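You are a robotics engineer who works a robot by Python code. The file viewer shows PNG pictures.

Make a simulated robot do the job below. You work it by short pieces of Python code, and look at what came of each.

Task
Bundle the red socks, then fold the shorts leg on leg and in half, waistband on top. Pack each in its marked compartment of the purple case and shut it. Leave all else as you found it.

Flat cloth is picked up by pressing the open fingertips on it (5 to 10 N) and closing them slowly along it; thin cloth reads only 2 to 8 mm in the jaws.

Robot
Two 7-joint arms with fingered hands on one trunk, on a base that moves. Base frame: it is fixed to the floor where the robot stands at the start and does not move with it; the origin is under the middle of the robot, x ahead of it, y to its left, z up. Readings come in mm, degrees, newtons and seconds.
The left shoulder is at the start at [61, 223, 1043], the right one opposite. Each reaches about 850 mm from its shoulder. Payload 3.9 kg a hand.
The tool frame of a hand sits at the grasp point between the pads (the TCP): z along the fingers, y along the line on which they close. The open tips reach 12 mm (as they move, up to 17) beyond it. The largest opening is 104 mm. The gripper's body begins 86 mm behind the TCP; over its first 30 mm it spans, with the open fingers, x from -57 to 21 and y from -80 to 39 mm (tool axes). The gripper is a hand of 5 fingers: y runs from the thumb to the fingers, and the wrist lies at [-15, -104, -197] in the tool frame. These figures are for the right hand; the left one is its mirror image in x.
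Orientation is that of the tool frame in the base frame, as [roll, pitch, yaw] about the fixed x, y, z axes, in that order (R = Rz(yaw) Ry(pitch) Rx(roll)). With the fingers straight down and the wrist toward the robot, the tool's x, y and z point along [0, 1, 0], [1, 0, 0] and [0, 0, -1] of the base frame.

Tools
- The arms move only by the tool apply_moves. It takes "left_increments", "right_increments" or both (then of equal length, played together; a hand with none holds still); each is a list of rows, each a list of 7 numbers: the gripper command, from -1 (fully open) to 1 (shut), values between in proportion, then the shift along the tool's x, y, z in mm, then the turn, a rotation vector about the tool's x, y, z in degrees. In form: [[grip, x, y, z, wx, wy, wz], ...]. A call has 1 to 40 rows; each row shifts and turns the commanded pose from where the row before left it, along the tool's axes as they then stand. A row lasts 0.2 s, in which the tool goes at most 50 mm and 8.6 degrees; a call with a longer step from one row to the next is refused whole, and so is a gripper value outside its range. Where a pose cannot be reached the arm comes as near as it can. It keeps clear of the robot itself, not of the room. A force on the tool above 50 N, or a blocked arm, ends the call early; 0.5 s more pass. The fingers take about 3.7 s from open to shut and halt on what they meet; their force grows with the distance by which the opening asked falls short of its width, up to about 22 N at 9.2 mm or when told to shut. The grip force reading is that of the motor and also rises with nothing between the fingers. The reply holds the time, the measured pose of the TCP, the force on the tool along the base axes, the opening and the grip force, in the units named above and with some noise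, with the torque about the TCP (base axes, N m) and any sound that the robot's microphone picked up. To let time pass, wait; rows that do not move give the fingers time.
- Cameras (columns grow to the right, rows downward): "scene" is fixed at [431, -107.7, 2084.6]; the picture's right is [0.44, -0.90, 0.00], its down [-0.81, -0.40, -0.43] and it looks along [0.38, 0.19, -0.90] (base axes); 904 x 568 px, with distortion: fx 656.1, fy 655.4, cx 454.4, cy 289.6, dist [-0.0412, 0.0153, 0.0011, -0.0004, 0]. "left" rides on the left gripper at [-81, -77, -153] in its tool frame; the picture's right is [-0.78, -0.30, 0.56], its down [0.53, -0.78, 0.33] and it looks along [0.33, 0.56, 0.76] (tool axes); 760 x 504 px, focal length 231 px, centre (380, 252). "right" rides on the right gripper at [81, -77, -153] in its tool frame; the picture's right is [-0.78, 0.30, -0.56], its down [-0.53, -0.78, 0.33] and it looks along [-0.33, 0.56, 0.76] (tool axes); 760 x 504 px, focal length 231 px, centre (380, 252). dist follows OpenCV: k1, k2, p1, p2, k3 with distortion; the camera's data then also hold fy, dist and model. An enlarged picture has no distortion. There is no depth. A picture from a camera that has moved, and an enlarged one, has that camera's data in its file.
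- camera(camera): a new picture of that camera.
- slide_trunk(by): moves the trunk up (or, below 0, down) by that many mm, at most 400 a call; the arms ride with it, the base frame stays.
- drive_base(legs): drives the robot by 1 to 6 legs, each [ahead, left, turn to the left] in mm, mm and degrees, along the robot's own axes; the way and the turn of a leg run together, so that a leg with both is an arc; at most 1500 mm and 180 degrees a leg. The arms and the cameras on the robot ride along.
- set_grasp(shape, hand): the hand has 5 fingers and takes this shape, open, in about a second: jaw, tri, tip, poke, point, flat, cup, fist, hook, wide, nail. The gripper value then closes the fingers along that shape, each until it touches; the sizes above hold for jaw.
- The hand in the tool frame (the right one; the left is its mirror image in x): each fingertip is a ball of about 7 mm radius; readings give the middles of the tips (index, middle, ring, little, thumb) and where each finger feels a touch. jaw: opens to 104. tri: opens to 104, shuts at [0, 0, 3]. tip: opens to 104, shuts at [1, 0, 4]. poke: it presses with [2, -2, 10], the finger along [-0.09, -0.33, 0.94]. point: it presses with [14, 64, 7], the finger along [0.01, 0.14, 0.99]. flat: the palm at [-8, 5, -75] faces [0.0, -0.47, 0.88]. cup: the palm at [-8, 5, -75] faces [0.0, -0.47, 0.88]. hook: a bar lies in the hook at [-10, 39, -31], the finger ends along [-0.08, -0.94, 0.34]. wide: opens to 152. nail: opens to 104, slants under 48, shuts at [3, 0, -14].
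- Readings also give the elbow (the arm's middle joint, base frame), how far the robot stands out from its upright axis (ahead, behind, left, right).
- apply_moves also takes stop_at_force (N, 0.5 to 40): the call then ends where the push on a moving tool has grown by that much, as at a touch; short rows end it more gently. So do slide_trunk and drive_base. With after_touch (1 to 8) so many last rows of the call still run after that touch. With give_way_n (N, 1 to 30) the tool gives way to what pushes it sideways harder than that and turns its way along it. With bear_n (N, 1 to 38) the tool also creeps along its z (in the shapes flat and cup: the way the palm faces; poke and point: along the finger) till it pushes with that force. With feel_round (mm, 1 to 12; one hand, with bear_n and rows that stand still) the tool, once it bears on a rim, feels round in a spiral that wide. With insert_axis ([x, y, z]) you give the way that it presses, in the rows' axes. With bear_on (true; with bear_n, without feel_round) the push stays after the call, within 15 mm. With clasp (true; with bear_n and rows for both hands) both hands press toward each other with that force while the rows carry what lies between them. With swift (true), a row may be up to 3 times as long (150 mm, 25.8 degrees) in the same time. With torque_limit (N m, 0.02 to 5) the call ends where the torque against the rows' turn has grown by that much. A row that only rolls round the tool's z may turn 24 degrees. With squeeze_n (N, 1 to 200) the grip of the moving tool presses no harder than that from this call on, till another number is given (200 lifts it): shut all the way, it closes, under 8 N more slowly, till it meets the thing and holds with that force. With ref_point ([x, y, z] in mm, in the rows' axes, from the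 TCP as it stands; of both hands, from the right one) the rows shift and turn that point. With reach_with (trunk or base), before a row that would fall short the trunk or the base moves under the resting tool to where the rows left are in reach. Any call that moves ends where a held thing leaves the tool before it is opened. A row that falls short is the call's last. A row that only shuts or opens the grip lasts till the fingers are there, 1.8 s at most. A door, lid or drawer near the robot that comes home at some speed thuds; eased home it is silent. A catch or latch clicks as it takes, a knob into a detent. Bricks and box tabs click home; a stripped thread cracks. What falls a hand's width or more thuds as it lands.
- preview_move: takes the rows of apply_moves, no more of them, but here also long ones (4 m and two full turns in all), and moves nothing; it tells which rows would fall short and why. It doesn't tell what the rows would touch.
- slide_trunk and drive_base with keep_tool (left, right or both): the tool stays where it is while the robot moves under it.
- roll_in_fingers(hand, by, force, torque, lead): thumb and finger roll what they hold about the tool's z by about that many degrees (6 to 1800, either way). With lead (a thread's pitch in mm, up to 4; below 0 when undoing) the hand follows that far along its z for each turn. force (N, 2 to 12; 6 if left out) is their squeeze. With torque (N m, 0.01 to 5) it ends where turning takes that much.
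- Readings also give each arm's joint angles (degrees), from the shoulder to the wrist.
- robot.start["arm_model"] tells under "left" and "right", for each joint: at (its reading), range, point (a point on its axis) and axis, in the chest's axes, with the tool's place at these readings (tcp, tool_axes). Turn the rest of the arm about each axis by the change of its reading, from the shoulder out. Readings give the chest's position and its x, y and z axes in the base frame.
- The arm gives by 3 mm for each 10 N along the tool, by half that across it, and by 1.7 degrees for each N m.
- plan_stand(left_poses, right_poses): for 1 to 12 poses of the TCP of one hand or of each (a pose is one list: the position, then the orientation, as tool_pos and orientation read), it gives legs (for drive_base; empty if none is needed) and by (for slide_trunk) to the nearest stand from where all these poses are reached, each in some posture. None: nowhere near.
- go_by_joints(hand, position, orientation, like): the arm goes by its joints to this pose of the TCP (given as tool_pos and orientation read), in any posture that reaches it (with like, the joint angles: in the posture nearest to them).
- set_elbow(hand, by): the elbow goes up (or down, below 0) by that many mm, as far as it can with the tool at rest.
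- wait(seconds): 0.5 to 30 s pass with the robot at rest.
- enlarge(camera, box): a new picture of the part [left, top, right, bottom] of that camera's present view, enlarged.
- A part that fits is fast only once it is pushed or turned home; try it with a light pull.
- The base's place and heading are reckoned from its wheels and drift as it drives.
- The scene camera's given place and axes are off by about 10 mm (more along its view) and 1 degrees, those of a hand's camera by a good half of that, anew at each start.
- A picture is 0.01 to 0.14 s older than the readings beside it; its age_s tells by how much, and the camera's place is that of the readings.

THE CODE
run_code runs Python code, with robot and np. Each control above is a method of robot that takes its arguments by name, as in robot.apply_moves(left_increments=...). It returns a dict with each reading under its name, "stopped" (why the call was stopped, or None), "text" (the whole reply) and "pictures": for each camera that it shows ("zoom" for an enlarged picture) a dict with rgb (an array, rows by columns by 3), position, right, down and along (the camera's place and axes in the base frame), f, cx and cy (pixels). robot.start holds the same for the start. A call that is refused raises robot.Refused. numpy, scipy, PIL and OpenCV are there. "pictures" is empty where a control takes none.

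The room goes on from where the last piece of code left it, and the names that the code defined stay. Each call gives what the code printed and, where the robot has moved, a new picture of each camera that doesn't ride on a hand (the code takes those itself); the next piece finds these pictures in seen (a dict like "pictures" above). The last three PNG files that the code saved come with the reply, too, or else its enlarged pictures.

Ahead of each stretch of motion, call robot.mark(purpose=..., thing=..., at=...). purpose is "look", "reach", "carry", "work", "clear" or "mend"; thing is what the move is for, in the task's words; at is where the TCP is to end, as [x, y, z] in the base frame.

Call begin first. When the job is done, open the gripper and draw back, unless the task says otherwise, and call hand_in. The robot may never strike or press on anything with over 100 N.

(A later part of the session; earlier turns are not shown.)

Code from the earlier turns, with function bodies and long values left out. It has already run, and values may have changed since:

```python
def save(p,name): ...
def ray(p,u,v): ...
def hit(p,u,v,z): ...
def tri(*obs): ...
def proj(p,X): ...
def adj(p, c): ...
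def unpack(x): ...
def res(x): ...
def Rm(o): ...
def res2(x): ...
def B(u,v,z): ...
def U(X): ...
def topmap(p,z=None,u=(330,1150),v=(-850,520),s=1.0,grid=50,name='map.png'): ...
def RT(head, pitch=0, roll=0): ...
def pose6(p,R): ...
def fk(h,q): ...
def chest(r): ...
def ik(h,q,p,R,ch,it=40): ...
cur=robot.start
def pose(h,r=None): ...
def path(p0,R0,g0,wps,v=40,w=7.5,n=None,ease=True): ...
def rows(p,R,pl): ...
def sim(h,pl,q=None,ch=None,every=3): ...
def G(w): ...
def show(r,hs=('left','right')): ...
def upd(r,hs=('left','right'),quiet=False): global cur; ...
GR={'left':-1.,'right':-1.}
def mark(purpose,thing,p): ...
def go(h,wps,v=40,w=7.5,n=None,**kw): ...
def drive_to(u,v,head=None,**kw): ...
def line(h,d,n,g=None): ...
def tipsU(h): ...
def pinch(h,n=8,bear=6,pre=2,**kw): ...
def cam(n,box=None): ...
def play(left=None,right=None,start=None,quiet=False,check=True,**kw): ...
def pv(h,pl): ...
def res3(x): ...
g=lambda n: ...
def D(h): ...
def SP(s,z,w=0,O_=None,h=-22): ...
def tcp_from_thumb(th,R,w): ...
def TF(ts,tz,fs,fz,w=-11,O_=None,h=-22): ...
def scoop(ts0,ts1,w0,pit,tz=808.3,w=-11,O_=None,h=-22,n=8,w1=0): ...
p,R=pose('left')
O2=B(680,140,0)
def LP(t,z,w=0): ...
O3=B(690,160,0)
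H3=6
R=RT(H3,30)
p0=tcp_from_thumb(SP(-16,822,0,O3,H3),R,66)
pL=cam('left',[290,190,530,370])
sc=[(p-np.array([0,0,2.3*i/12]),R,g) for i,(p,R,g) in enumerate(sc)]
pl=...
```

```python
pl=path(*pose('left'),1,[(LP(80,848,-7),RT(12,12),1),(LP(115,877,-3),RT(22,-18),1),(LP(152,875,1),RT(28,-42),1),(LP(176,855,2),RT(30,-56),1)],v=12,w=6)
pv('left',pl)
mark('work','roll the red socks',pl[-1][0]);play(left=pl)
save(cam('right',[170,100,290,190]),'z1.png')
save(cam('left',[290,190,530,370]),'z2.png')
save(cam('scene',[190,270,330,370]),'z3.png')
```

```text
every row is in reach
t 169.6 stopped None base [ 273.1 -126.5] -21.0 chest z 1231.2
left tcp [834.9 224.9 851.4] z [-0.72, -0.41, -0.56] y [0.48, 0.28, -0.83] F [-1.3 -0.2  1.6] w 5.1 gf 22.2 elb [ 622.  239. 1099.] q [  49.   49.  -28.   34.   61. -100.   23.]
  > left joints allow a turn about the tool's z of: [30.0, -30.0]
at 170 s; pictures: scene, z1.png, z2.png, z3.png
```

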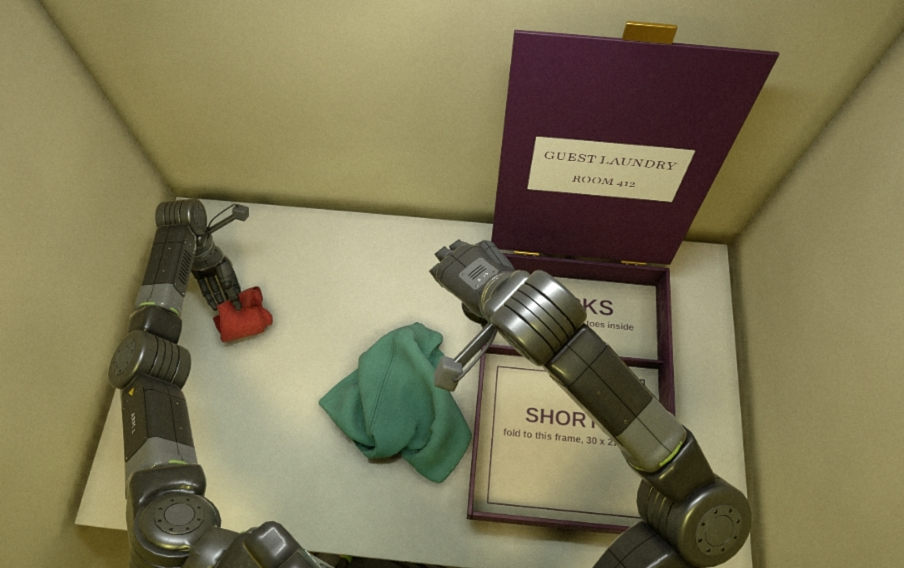

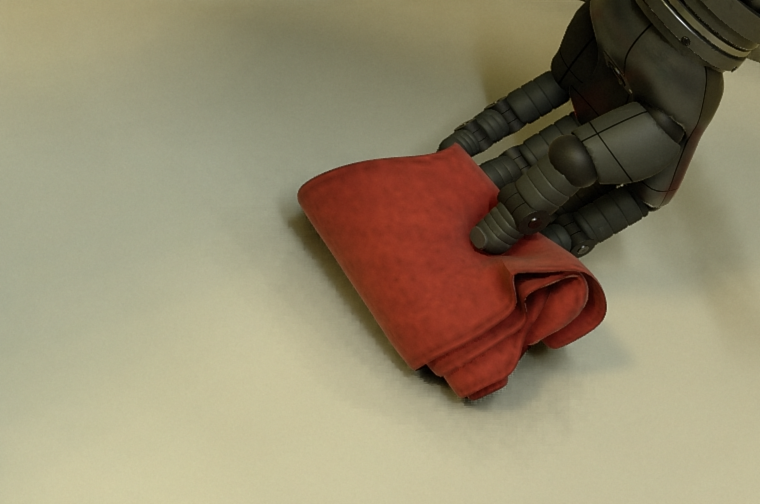

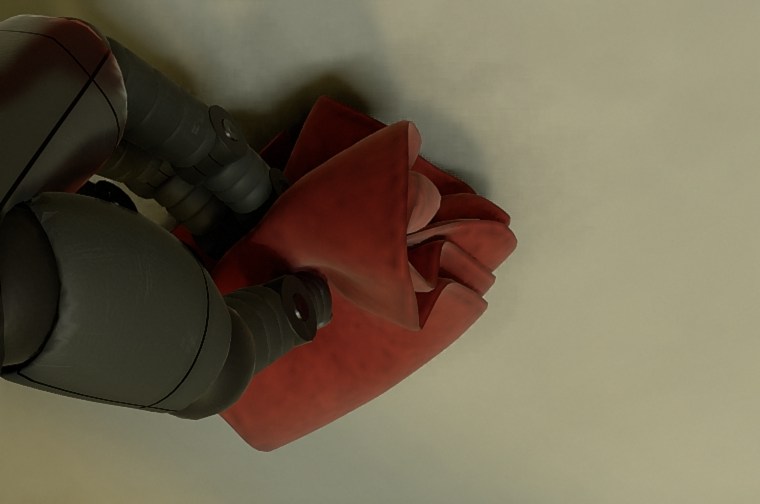

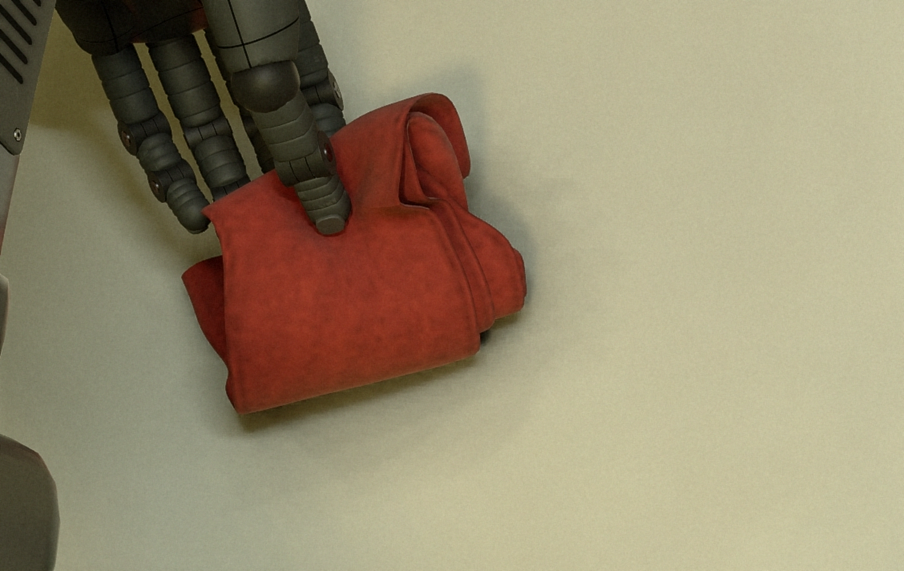

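```python
p,R=pose('left')
pl=[(p-R[:,1]*8*(i+1)/4+D(30)*2*(i+1)-[0,0,1.5*(i+1)],R,1+(G(28)-1)*(i+1)/4) for i in range(4)]
pl+=path(pl[-1][0],R,G(28),[(LP(215,866,2),RT(30,-42),G(34)),(LP(218,925,2),RT(28,-20),G(55)),(LP(170,945,-5),RT(25,5),G(75))],v=16,w=7)
mark('clear','sock roll',pl[-1][0])
play(left=pl)
save(cam('right',[170,100,290,190]),'z1.png')
pL=cam('left');save(cam('left',[330,230,530,380]),'z2.png')
topmap(pL,z=825,u=(720,950),v=(100,330),s=3,grid=25,name='z3.png');
```

```text
t 174.4 stopped None base [ 273.1 -126.5] -21.0 chest z 1232.9
left tcp [832.1 215.1 945. ] z [0.08, 0.03, -1.0] y [0.9, 0.43, 0.09] F [-0.1 -0.2 -0.5] w 76.8 gf 0.0 elb [ 506.  376. 1225.] q [  0.  90. -18. 115.  37. -66.  90.]
  > left joints allow a turn about the tool's z of: [360.0, -110.0]
at 174 s; pictures: scene, z1.png, z2.png, z3.png
```

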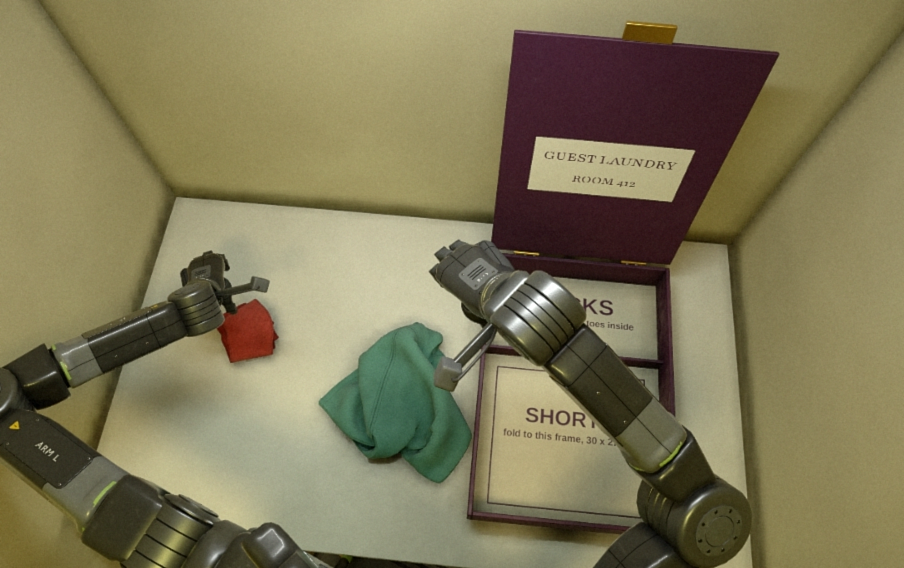

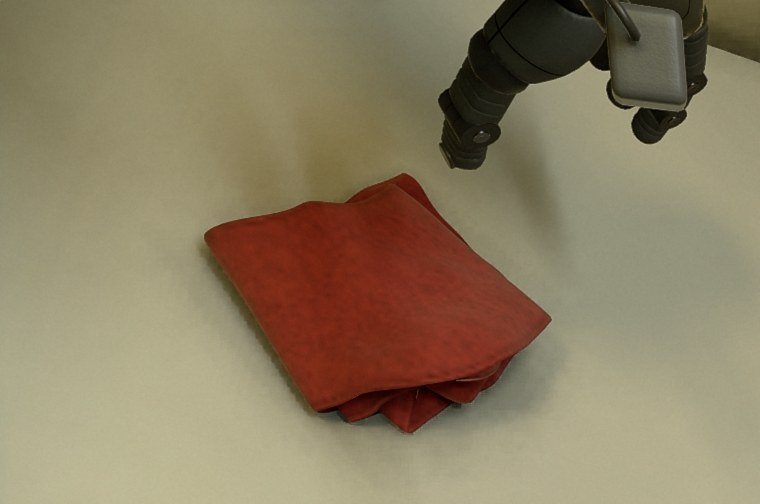

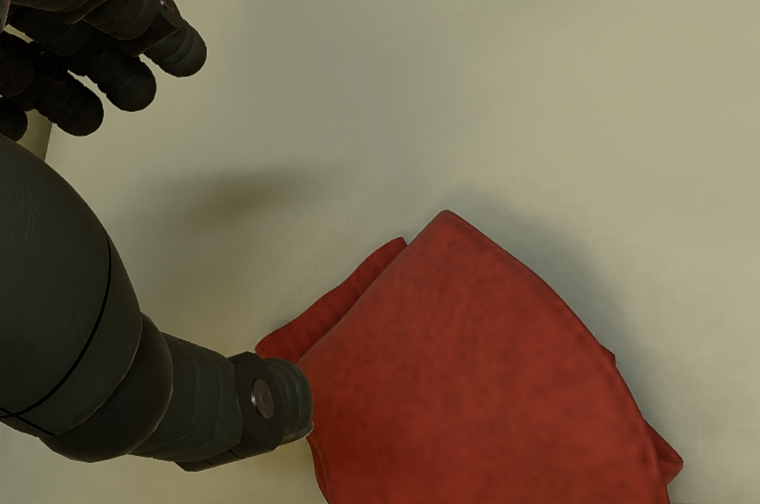

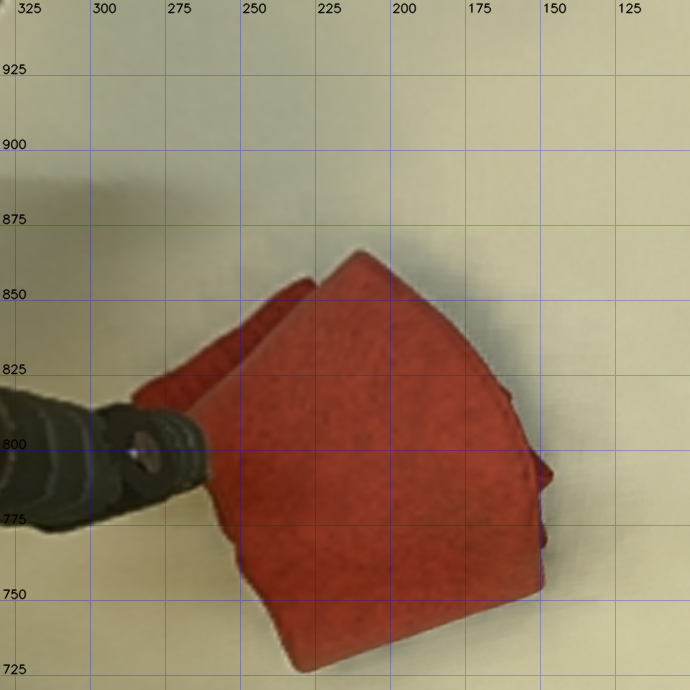

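```python
O4=B(740,190,0);H4=32
def RP(t,z,w=0): return SP(t,z,w,O4,H4)
def TF4(ts,tz,fs,fz): return TF(ts,tz,fs,fz,w=-6,O_=O4,h=H4)
wp=[TF4(-14,880,102,905),TF4(-16,815,98,848),TF4(2,812,118,836),TF4(8,811,126,813)]
mark('reach','sock roll',wp[-1][0])
pl=path(*pose('left'),GR['left'],wp,v=16,w=5)
sim('left',pl)
play(left=pl)
print(tipsU('left'))
save(cam('left',[290,170,550,400]),'z2.png')
save(cam('right',[170,100,290,190]),'z1.png')
```

```text
0 tcp [826. 214. 942.] elb [ 506.  379. 1224.] wr [ 709.  175. 1128.] [ -1.  90. -19. 116.  35. -67.  92.] 0.2
3 tcp [789. 210. 915.] elb [ 505.  379. 1220.] wr [ 663.  155. 1091.] [ -5.  90. -24. 124.  23. -73. 107.] 0.0
6 tcp [778. 207. 873.] elb [ 495.  375. 1161.] wr [ 645.  141. 1040.] [ -6.  79. -27. 122.   9. -79. 109.] 0.0
9 tcp [781. 209. 832.] elb [ 486.  367. 1123.] wr [645. 141. 996.] [ -6.  73. -30. 116.   2. -76. 108.] 0.2
12 tcp [800. 220. 817.] elb [ 496.  366. 1132.] wr [ 696.  173. 1009.] [ -1.  74. -28. 107.  21. -67.  97.] 0.0
13 tcp [800. 220. 815.] elb [ 497.  365. 1132.] wr [ 701.  176. 1011.] [ -1.  74. -28. 106.  23. -66.  95.] 0.0
t 177.5 stopped None base [ 273.1 -126.5] -21.0 chest z 1232.9
left tcp [798.9 221.6 815.5] z [0.01, 0.01, -1.0] y [0.85, 0.52, 0.01] F [-0.7 -0.1 -0.1] w 99.8 gf 0.1 elb [ 497.  364. 1137.] q [ -1.  75. -28. 107.  24. -66.  95.]
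  > left joints allow a turn about the tool's z of: [50.0, -110.0]
[[851.5 246.1 813.2]
 [843.8 262.  811.7]
 [834.5 276.  816. ]
 [824.3 288.4 835.2]
 [748.4 190.3 813.1]]
at 178 s; pictures: scene, z2.png, z1.png
```

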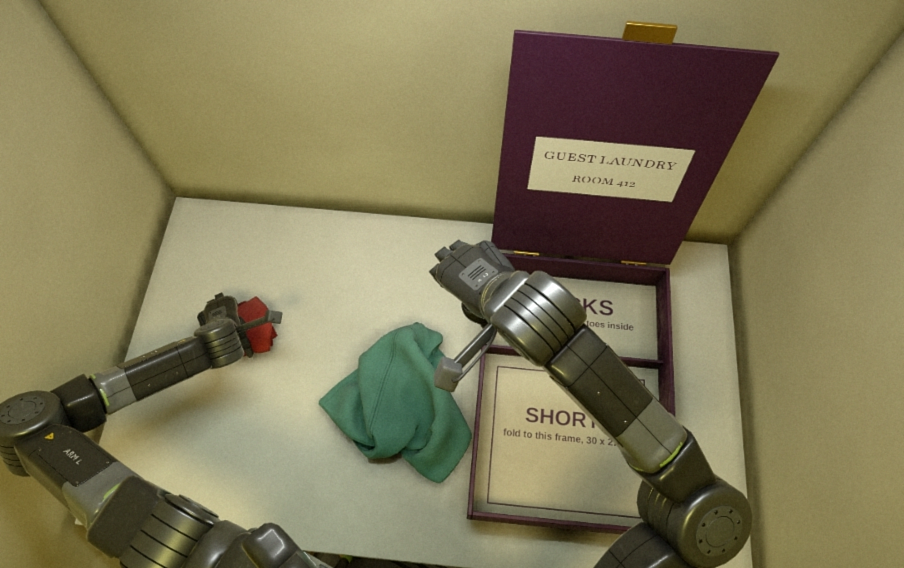

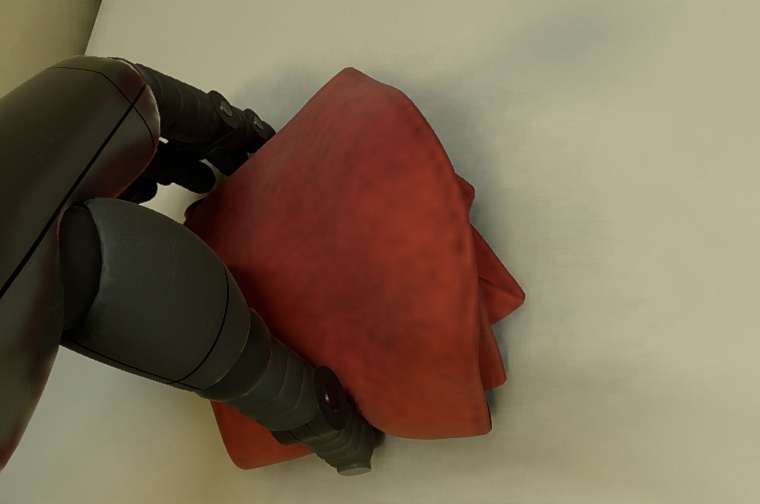

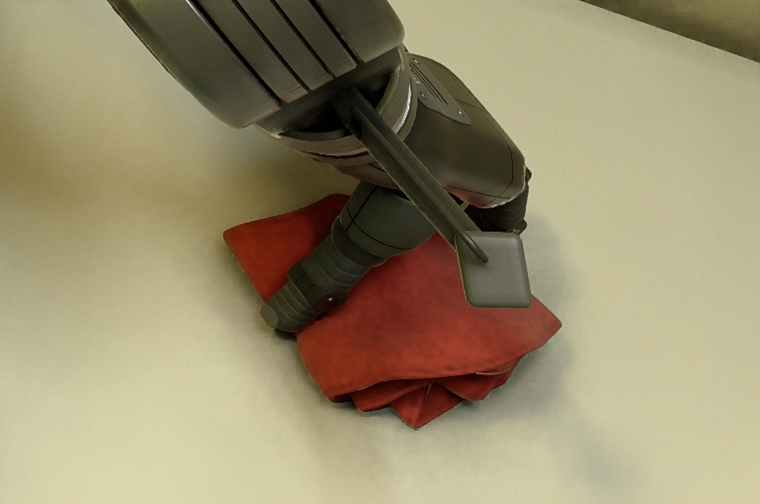

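```python
mark('carry','sock roll',B(990,288,813))
pl=path(*pose('left'),GR['left'],[(B(812,229,813),RT(32),G(80)),(B(850,248,813),RT(30),G(64)),(B(990,288,813),RT(18),G(64))],v=14,w=4)
pv('left',pl)
play(left=pl)
save(cam('left',[290,170,550,400]),'z2.png')
mark('clear','sock roll',B(930,230,930))
pl=path(*pose('left'),GR['left'],[(B(990,288,816),RT(18),G(92)),(B(985,286,880),RT(18),G(92)),(B(915,225,945),RT(8),G(80))],v=22,w=5)
play(left=pl)
save(cam('scene',[190,200,320,290]),'z1.png')
pL=cam('left');topmap(pL,z=825,u=(880,1120),v=(170,420),s=3,grid=25,name='z3.png');
```

```text
every row is in reach
t 182.0 stopped None base [ 273.1 -126.5] -21.0 chest z 1232.9
left tcp [990.1 288.  813.2] z [0.0, -0.01, -1.0] y [0.95, 0.31, 0.0] F [-0.6 -0.1 -0.1] w 13.1 gf 0.1 elb [ 588.  269. 1082.] q [ 37.  54. -33.  48.  44. -44.  31.]
  > left joints allow a turn about the tool's z of: [30.0, -50.0]
t 185.2 stopped None base [ 273.1 -126.5] -21.0 chest z 1232.1
left tcp [915.  224.8 944.5] z [-0.0, 0.01, -1.0] y [0.99, 0.14, -0.0] F [-0.4  0.1 -0.1] w 81.9 gf 0.1 elb [ 535.  352. 1162.] q [ 27.  76. -30.  91.  52. -59.  45.]
  > left joints allow a turn about the tool's z of: [100.0, -130.0]
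at 185 s; pictures: scene, z2.png, z1.png, z3.png
```

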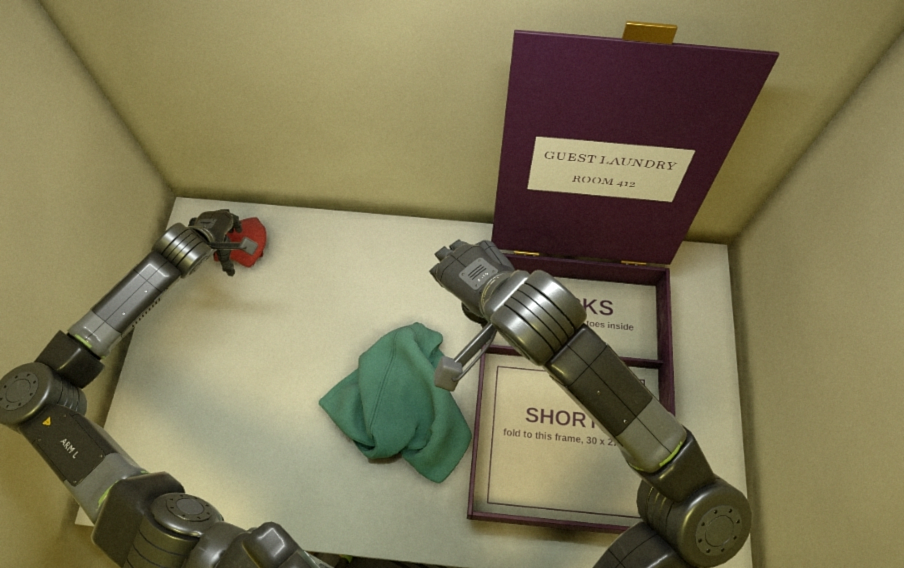

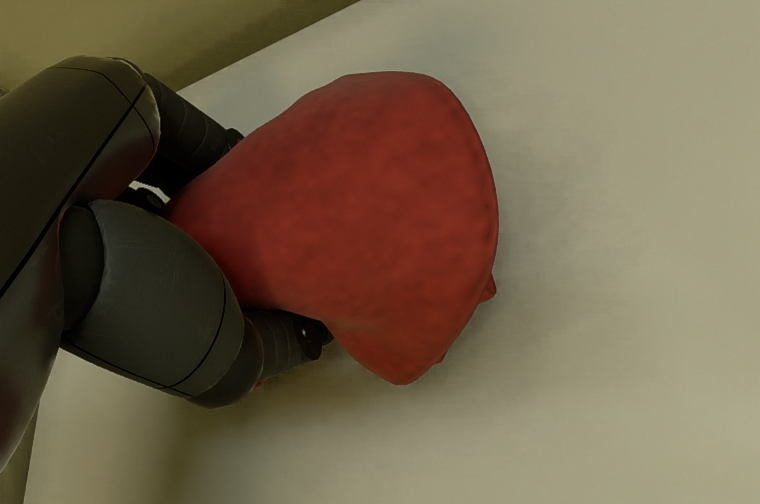

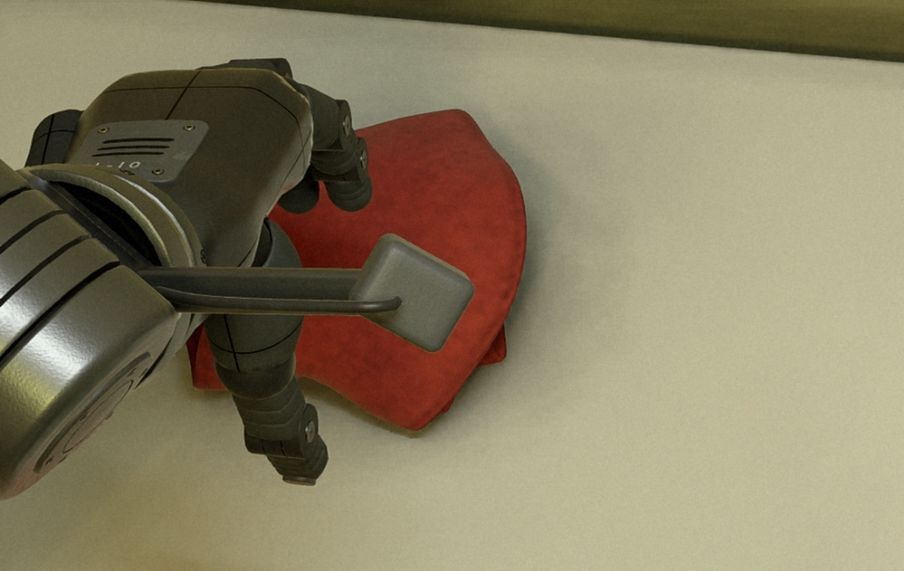

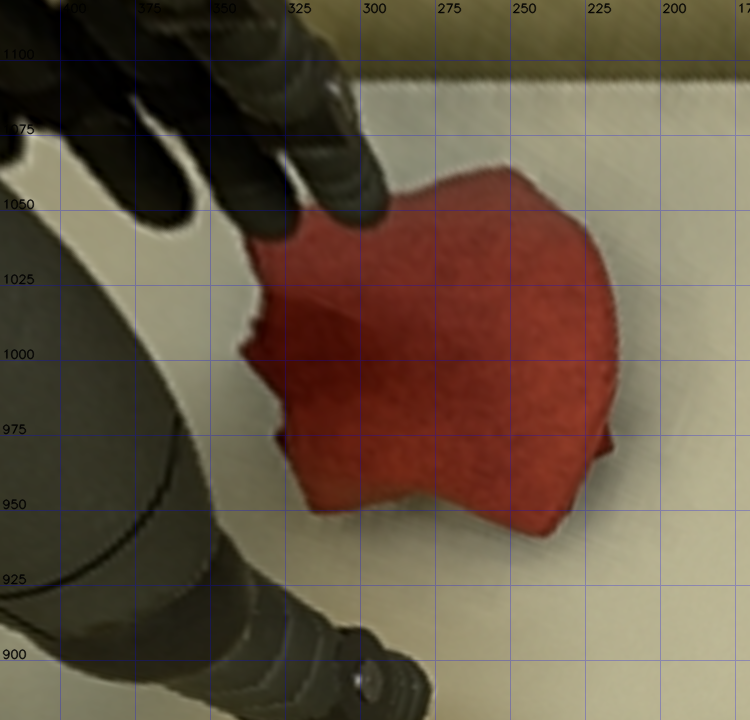

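```python
pR=cam('right');uv=proj(pR,B(1000,278,820))[0]
save(cam('right',[uv[0]-45,uv[1]-32,uv[0]+45,uv[1]+32]),'z1.png')
uv=proj(pR,B(700,-130,820))[0]
zr=cam('right',[uv[0]-100,uv[1]-85,uv[0]+100,uv[1]+85]);save(zr,'z2.png')
uv=proj(pL,B(1000,278,820))[0]
save(cam('left',[uv[0]-70,uv[1]-50,uv[0]+70,uv[1]+50]),'z3.png')
```

```text
at 185 s; pictures: z1.png, z2.png, z3.png
```

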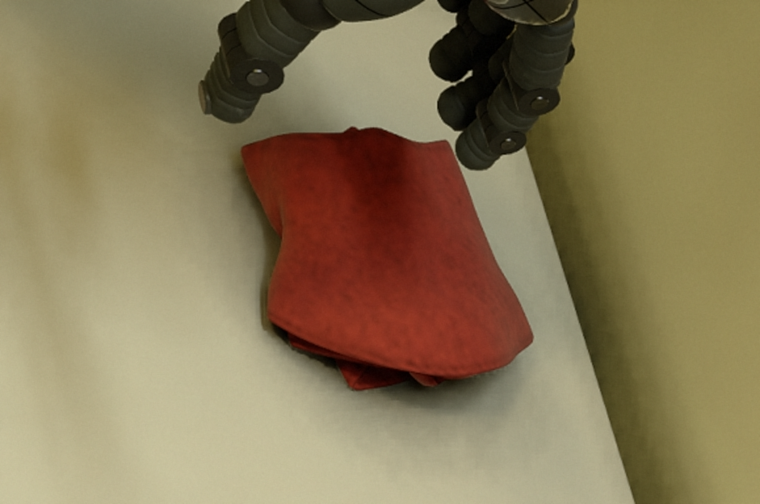

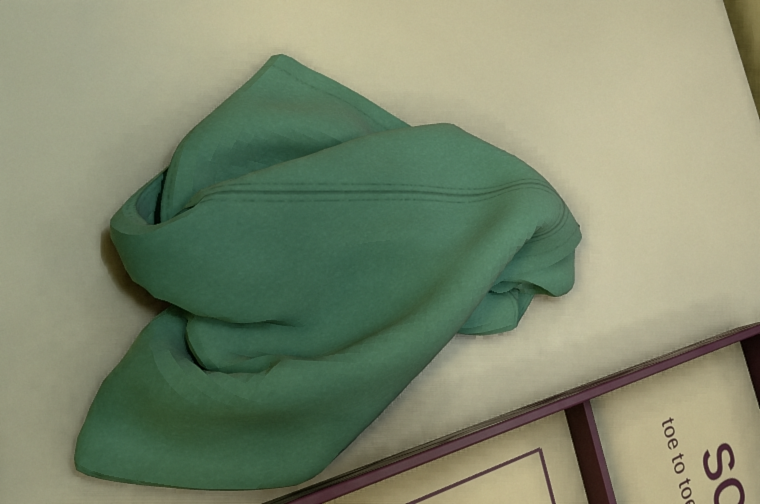

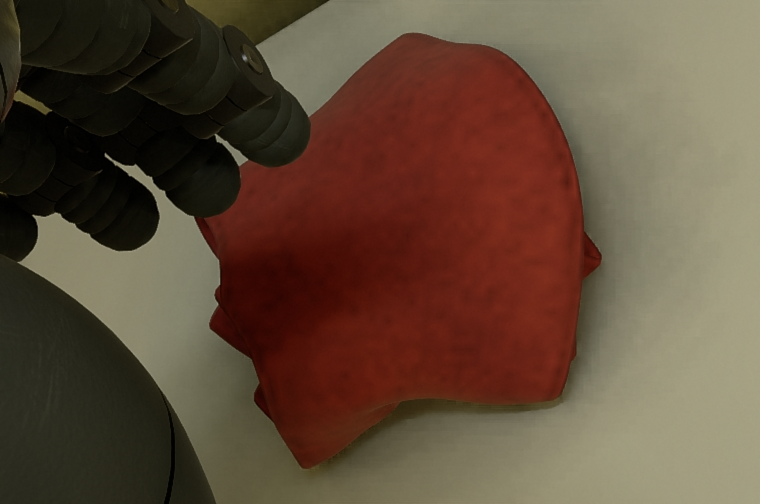

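```python
uv=proj(pR,B(810,-180,815))[0]
zr2=cam('right',[uv[0]-45,uv[1]-35,uv[0]+45,uv[1]+35]);save(zr2,'z1.png')
uv=proj(pR,B(600,-160,820))[0]
save(cam('right',[uv[0]-75,uv[1]-70,uv[0]+75,uv[1]+70]),'z2.png')
save(pL,'z3.png')
```

```text
at 185 s; pictures: z1.png, z2.png, z3.png
```

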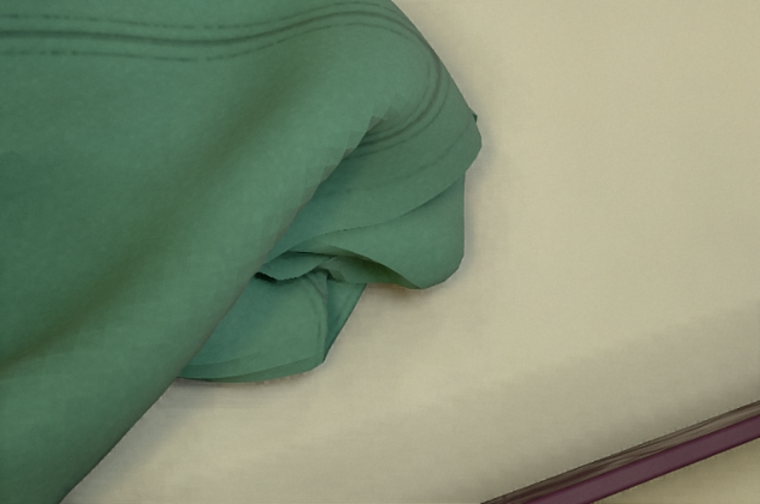

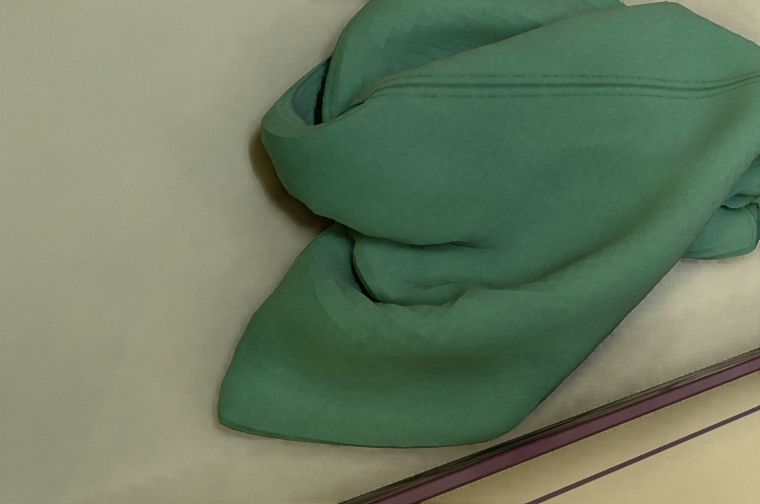

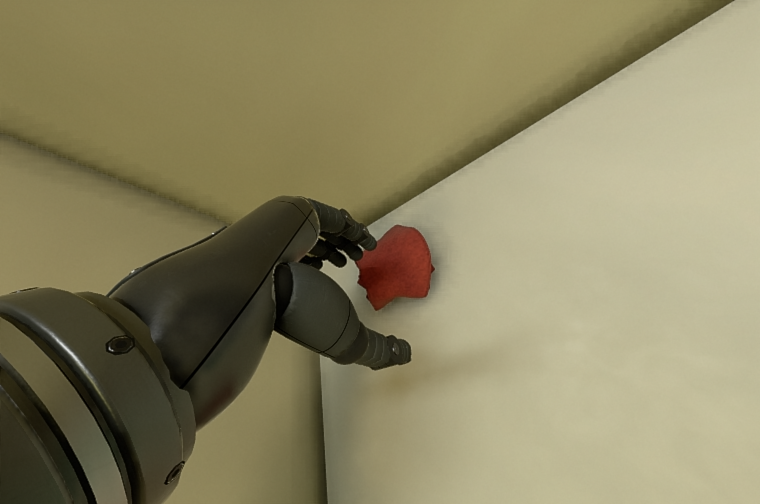

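```python
pr=B(575,-570,1130);Rr=RT(18,5)
q,e,pts=ik('right',[27,70,-30,95,52,-65,60],pr,Rr,chest(cur),it=100);print(q,e,U(pts[3]),U(pts[5]))
mark('reach','shorts',pr)
p6=pose6(pr,Rr)
upd(robot.go_by_joints(hand='right',position=p6[:3],orientation=p6[3:],like=[float(x) for x in q]))
mark('reach','leg corner of the shorts',B(675,10,815))
go('left',[(B(800,60,965),RT(-30,0),G(55))],v=30)
pL=cam('left');save(pL,'z1.png')
```

```text
[ 51.   67.4 -24.3 110.3  89.6 -79.3  -5.3] 0.011224914371270631 [ 206.  -656.  1162.4] [ 464.3 -621.7 1317.3]
t 190.5 stopped None base [ 273.1 -126.5] -21.0 chest z 1232.0
left tcp [914.4 224.8 944.9] z [-0.0, 0.01, -1.0] y [0.99, 0.14, -0.0] F [-0.  -0.1  0. ] w 80.6 gf 0.0 elb [ 535.  352. 1162.] q [ 27.  76. -30.  91.  52. -59.  44.]
right tcp [ 574.6 -570.1 1130.6] z [0.08, 0.03, -1.0] y [0.95, 0.31, 0.08] F [0.1 0.4 0.1] w 65.9 gf 0.1 elb [ 208. -658. 1161.] q [ 52.  67. -24. 110.  89. -80.  -5.]
t 193.3 stopped None base [ 273.1 -126.5] -21.0 chest z 1232.0
left tcp [801.5  60.6 965.3] z [0.0, 0.0, -1.0] y [0.87, -0.5, 0.0] F [-0.1  0.1 -0.2] w 55.0 gf 0.1 elb [ 526.  359. 1176.] q [ 24.  80. -31. 118.  60. -55.  30.]
  > left joints allow a turn about the tool's z of: [190.0, -140.0]
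at 193 s; pictures: scene, z1.png
```

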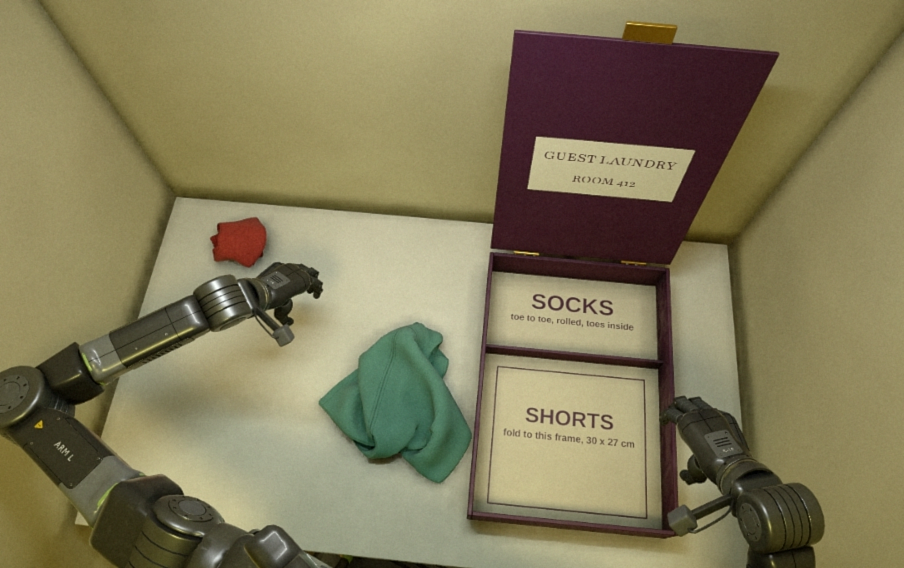

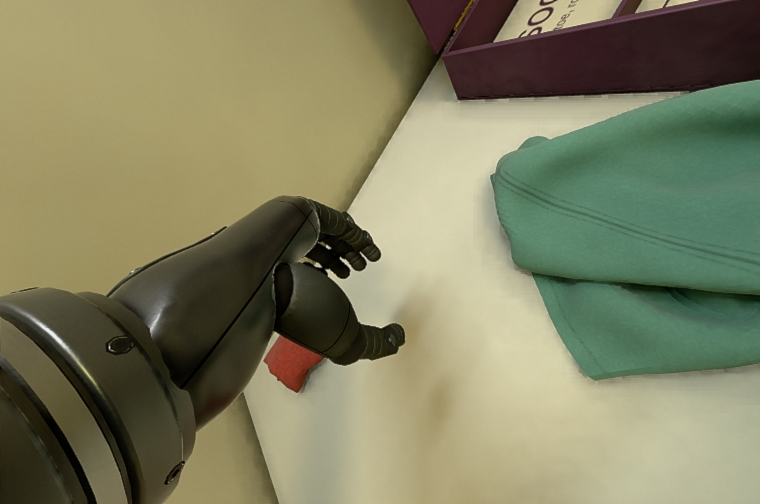

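```python
drive_to(130,-100,0,keep_tool='left')
pl=path(*pose('left'),GR['left'],[(B(690,20,900),RT(-50,0),G(50))],v=25)
play(left=pl)
pL=cam('left');save(pL,'z1.png')
topmap(pL,z=806,u=(540,820),v=(-150,130),s=2.6,grid=25,name='z3.png');
save(cam('right'),'z2.png')
```

```text
t 197.0 stopped None base [ 137.1 -101.7] -0.8 chest z 1232.2
left tcp [807.4  55.9 964.5] z [-0.0, 0.0, -1.0] y [0.86, -0.5, -0.01] F [-0.2 -0.2 -0.2] w 55.0 gf 0.0 elb [ 441.  221. 1113.] q [ 66.  20. -46.  56.  56. -66.  -9.]
right tcp [ 575.  -410.6 1129.5] z [0.06, 0.06, -1.0] y [0.78, 0.63, 0.08] F [-0.   0.2  0.1] w 65.9 gf 0.2 elb [ 262. -622. 1161.] q [ 52.  67. -24. 110.  89. -80.  -5.]
t 199.6 stopped None base [ 137.1 -101.7] -0.8 chest z 1232.1
left tcp [688.4  21.1 900.3] z [0.0, -0.0, -1.0] y [0.64, -0.77, 0.01] F [-0.4 -0.1  0.1] w 50.6 gf 0.0 elb [ 378.  273. 1049.] q [ 49.  30. -46.  83.  62. -65. -16.]
  > left joints allow a turn about the tool's z of: [80.0, -140.0]
at 200 s; pictures: scene, z1.png, z3.png, z2.png
```

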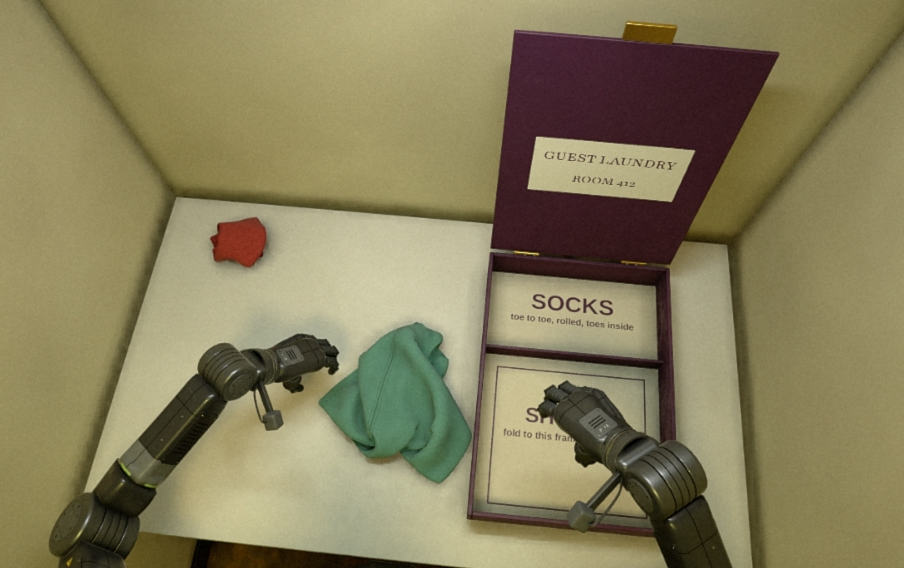

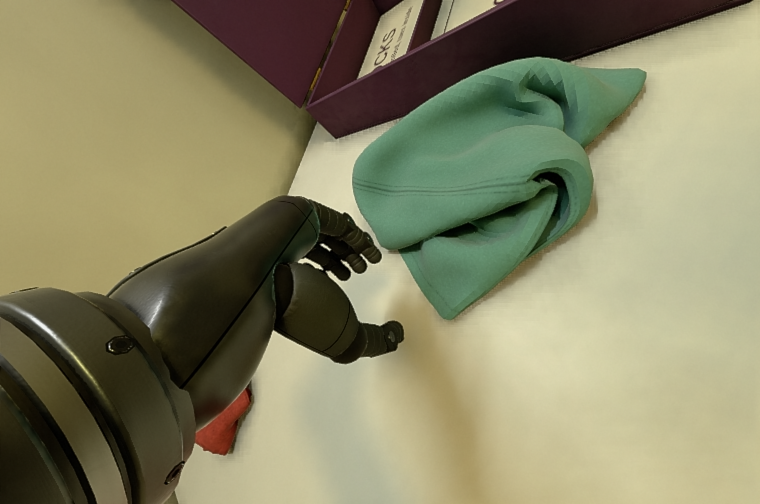

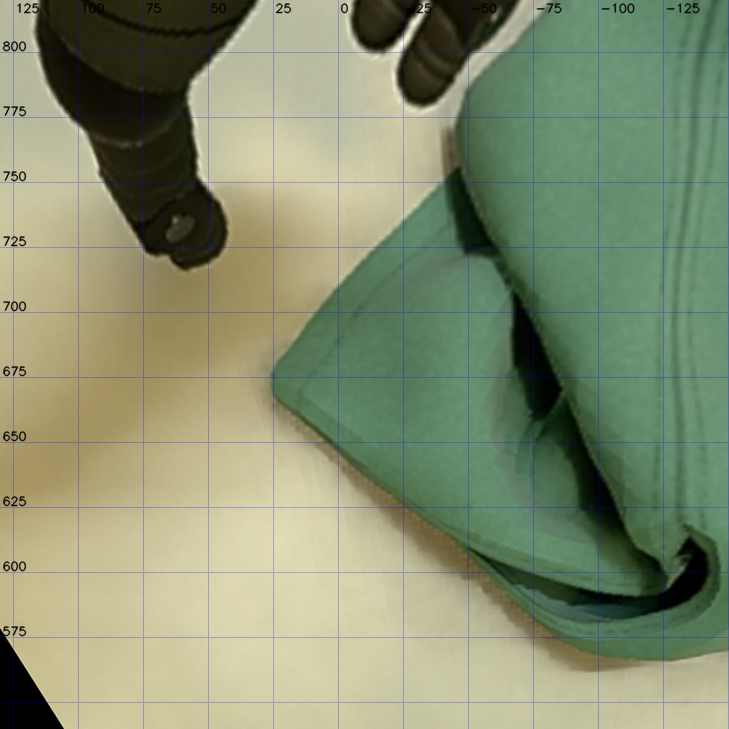

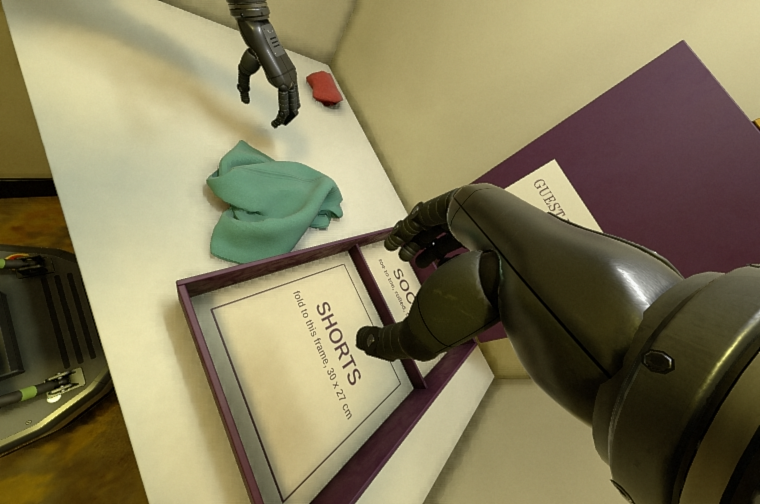

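```python
mark('reach','leg corner of the shorts',B(676,-5,813))
go('left',[(B(678,-2,860),RT(-70),G(38)),(B(676,-5,830),RT(-74),G(36))],v=20)
play(left=line('left',[0,0,-22],7),stop_at_force=3)
print(tipsU('left'))
pinch('left',n=7,bear=7)
save(cam('left',[290,190,530,370]),'z1.png')
mark('work','spread the shorts',B(680,-110,1380))
go('left',[(B(676,-8,850),RT(-74),1),(B(676,-25,920),RT(-65),1)],v=20)
save(cam('left'),'z2.png')
```

```text
t 201.3 stopped None base [ 137.2 -101.6] -0.8 chest z 1232.1
left tcp [675.3  -5.5 830.3] z [-0.0, 0.0, -1.0] y [0.28, -0.96, -0.0] F [-0.  -0.1 -0.1] w 37.1 gf 0.1 elb [ 389.  235. 1037.] q [ 48.  23. -49.  67.  75. -66. -50.]
  > left joints allow a turn about the tool's z of: [50.0, -180.0]
t 203.3 stopped stopped in row 7 (left hand): the force on the tool changed by as much as was asked; the commanded pose now lies on the row's line, as far along as the tool got base [ 137.2 -101.6] -0.8 chest z 1232.1
left tcp [676.1  -5.5 814.9] z [-0.0, -0.0, -1.0] y [0.28, -0.96, 0.0] F [-0.4 -0.2  2.3] w 35.8 gf 0.0 elb [ 387.  231. 1032.] q [ 48.  22. -49.  64.  75. -64. -52.]
  > left joints allow a turn about the tool's z of: [40.0, -180.0]
  > stopped in row 7 (left hand): the force on the tool changed by as much as was asked; the commanded pose now lies on the row's line, as far along as the tool got
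[[677.3 -31.  810.9]
 [693.4 -26.5 810.1]
 [709.3 -23.1 814.3]
 [725.8 -20.2 826.8]
 [669.2  19.9 811.8]]
t 207.1 stopped None base [ 137.1 -101.7] -0.8 chest z 1232.2
left tcp [676.5  -5.9 812.6] z [-0.0, -0.01, -1.0] y [0.28, -0.96, 0.01] F [-0.4 -0.7  9.1] w 6.4 gf 22.2 elb [ 388.  229. 1031.] q [ 48.  22. -49.  63.  75. -64. -53.]
  > left_mean force: [0.67, -1.11, 6.11]
  > right_mean force: [-0.17, 0.03, 0.18]
  > left joints allow a turn about the tool's z of: [40.0, -180.0]
t 207.9 stopped stopped in row 2 (left hand): the held thing left the tool; the commanded pose is now the measured one base [ 137.2 -101.6] -0.8 chest z 1232.1
left tcp [675.3  -5.1 821.1] z [-0.0, 0.0, -1.0] y [0.27, -0.96, -0.01] F [ 0.  -0.2 -0.3] w 0.0 gf 0.1 elb [ 388.  233. 1034.] q [ 48.  22. -49.  65.  74. -65. -52.]
  > left joints allow a turn about the tool's z of: [40.0, -180.0]
  > stopped in row 2 (left hand): the held thing left the tool; the commanded pose is now the measured one
at 208 s; pictures: scene, z1.png, z2.png
```

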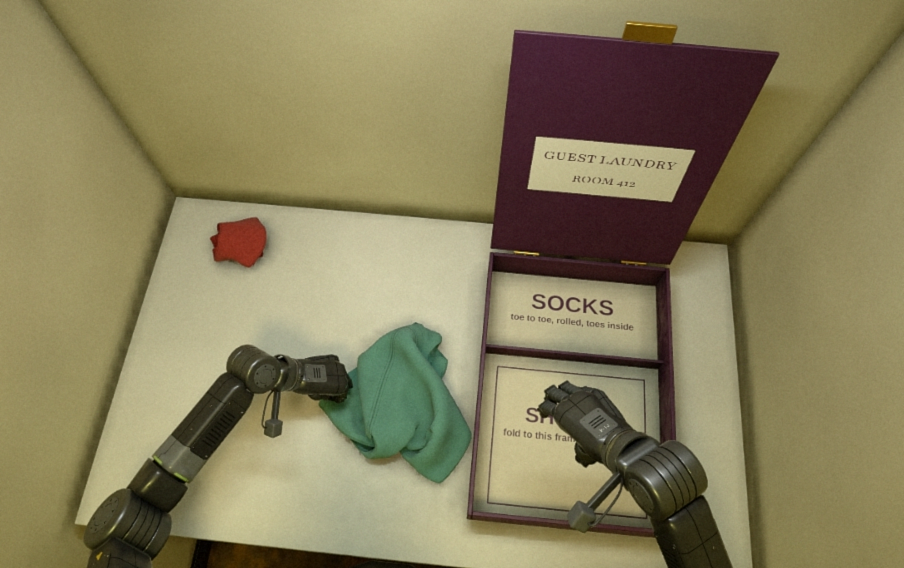

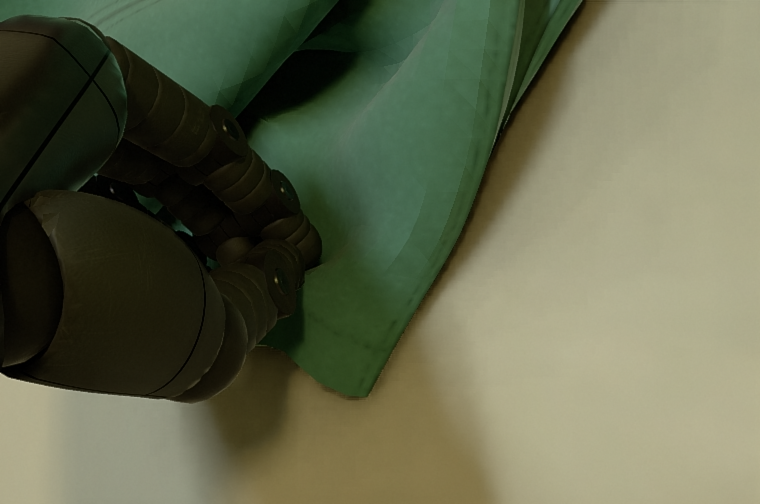

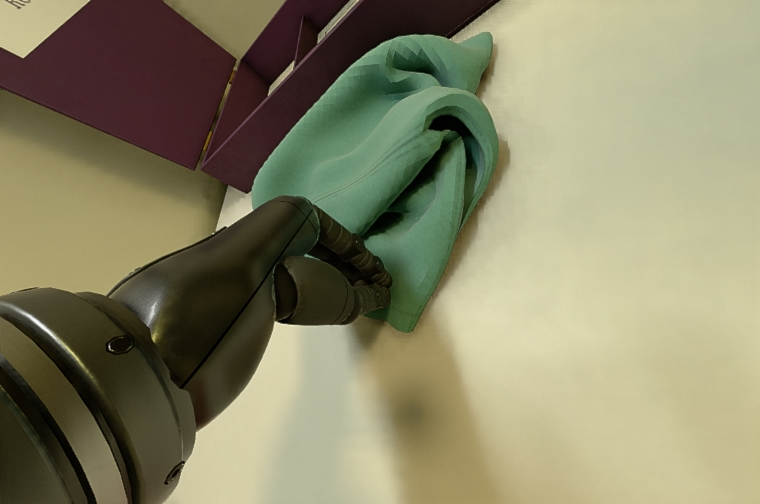

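```python
show(cur)
pL=cam('left');topmap(pL,z=805,u=(560,800),v=(-120,120),s=3,grid=25,name='z3.png')
pR=cam('right');uv=proj(pR,B(665,0,810))[0]
save(cam('right',[uv[0]-45,uv[1]-35,uv[0]+45,uv[1]+35]),'z1.png')
save(cam('left',[310,200,510,350]),'z2.png')
```

```text
t 207.9 stopped stopped in row 2 (left hand): the held thing left the tool; the commanded pose is now the measured one base [ 137.2 -101.6] -0.8 chest z 1232.1
left tcp [675.3  -5.1 821.1] z [-0.0, 0.0, -1.0] y [0.27, -0.96, -0.01] F [ 0.  -0.2 -0.3] w 0.0 gf 0.1 elb [ 388.  233. 1034.] q [ 48.  22. -49.  65.  74. -65. -52.]
right tcp [ 574.2 -410.7 1130.1] z [0.07, 0.05, -1.0] y [0.78, 0.62, 0.09] F [-0.  -0.1  0.1] w 65.9 gf 0.1 elb [ 262. -622. 1161.] q [ 52.  67. -24. 110.  89. -80.  -5.]
  > left joints allow a turn about the tool's z of: [40.0, -180.0]
  > stopped in row 2 (left hand): the held thing left the tool; the commanded pose is now the measured one
at 211 s; pictures: z3.png, z1.png, z2.png
```

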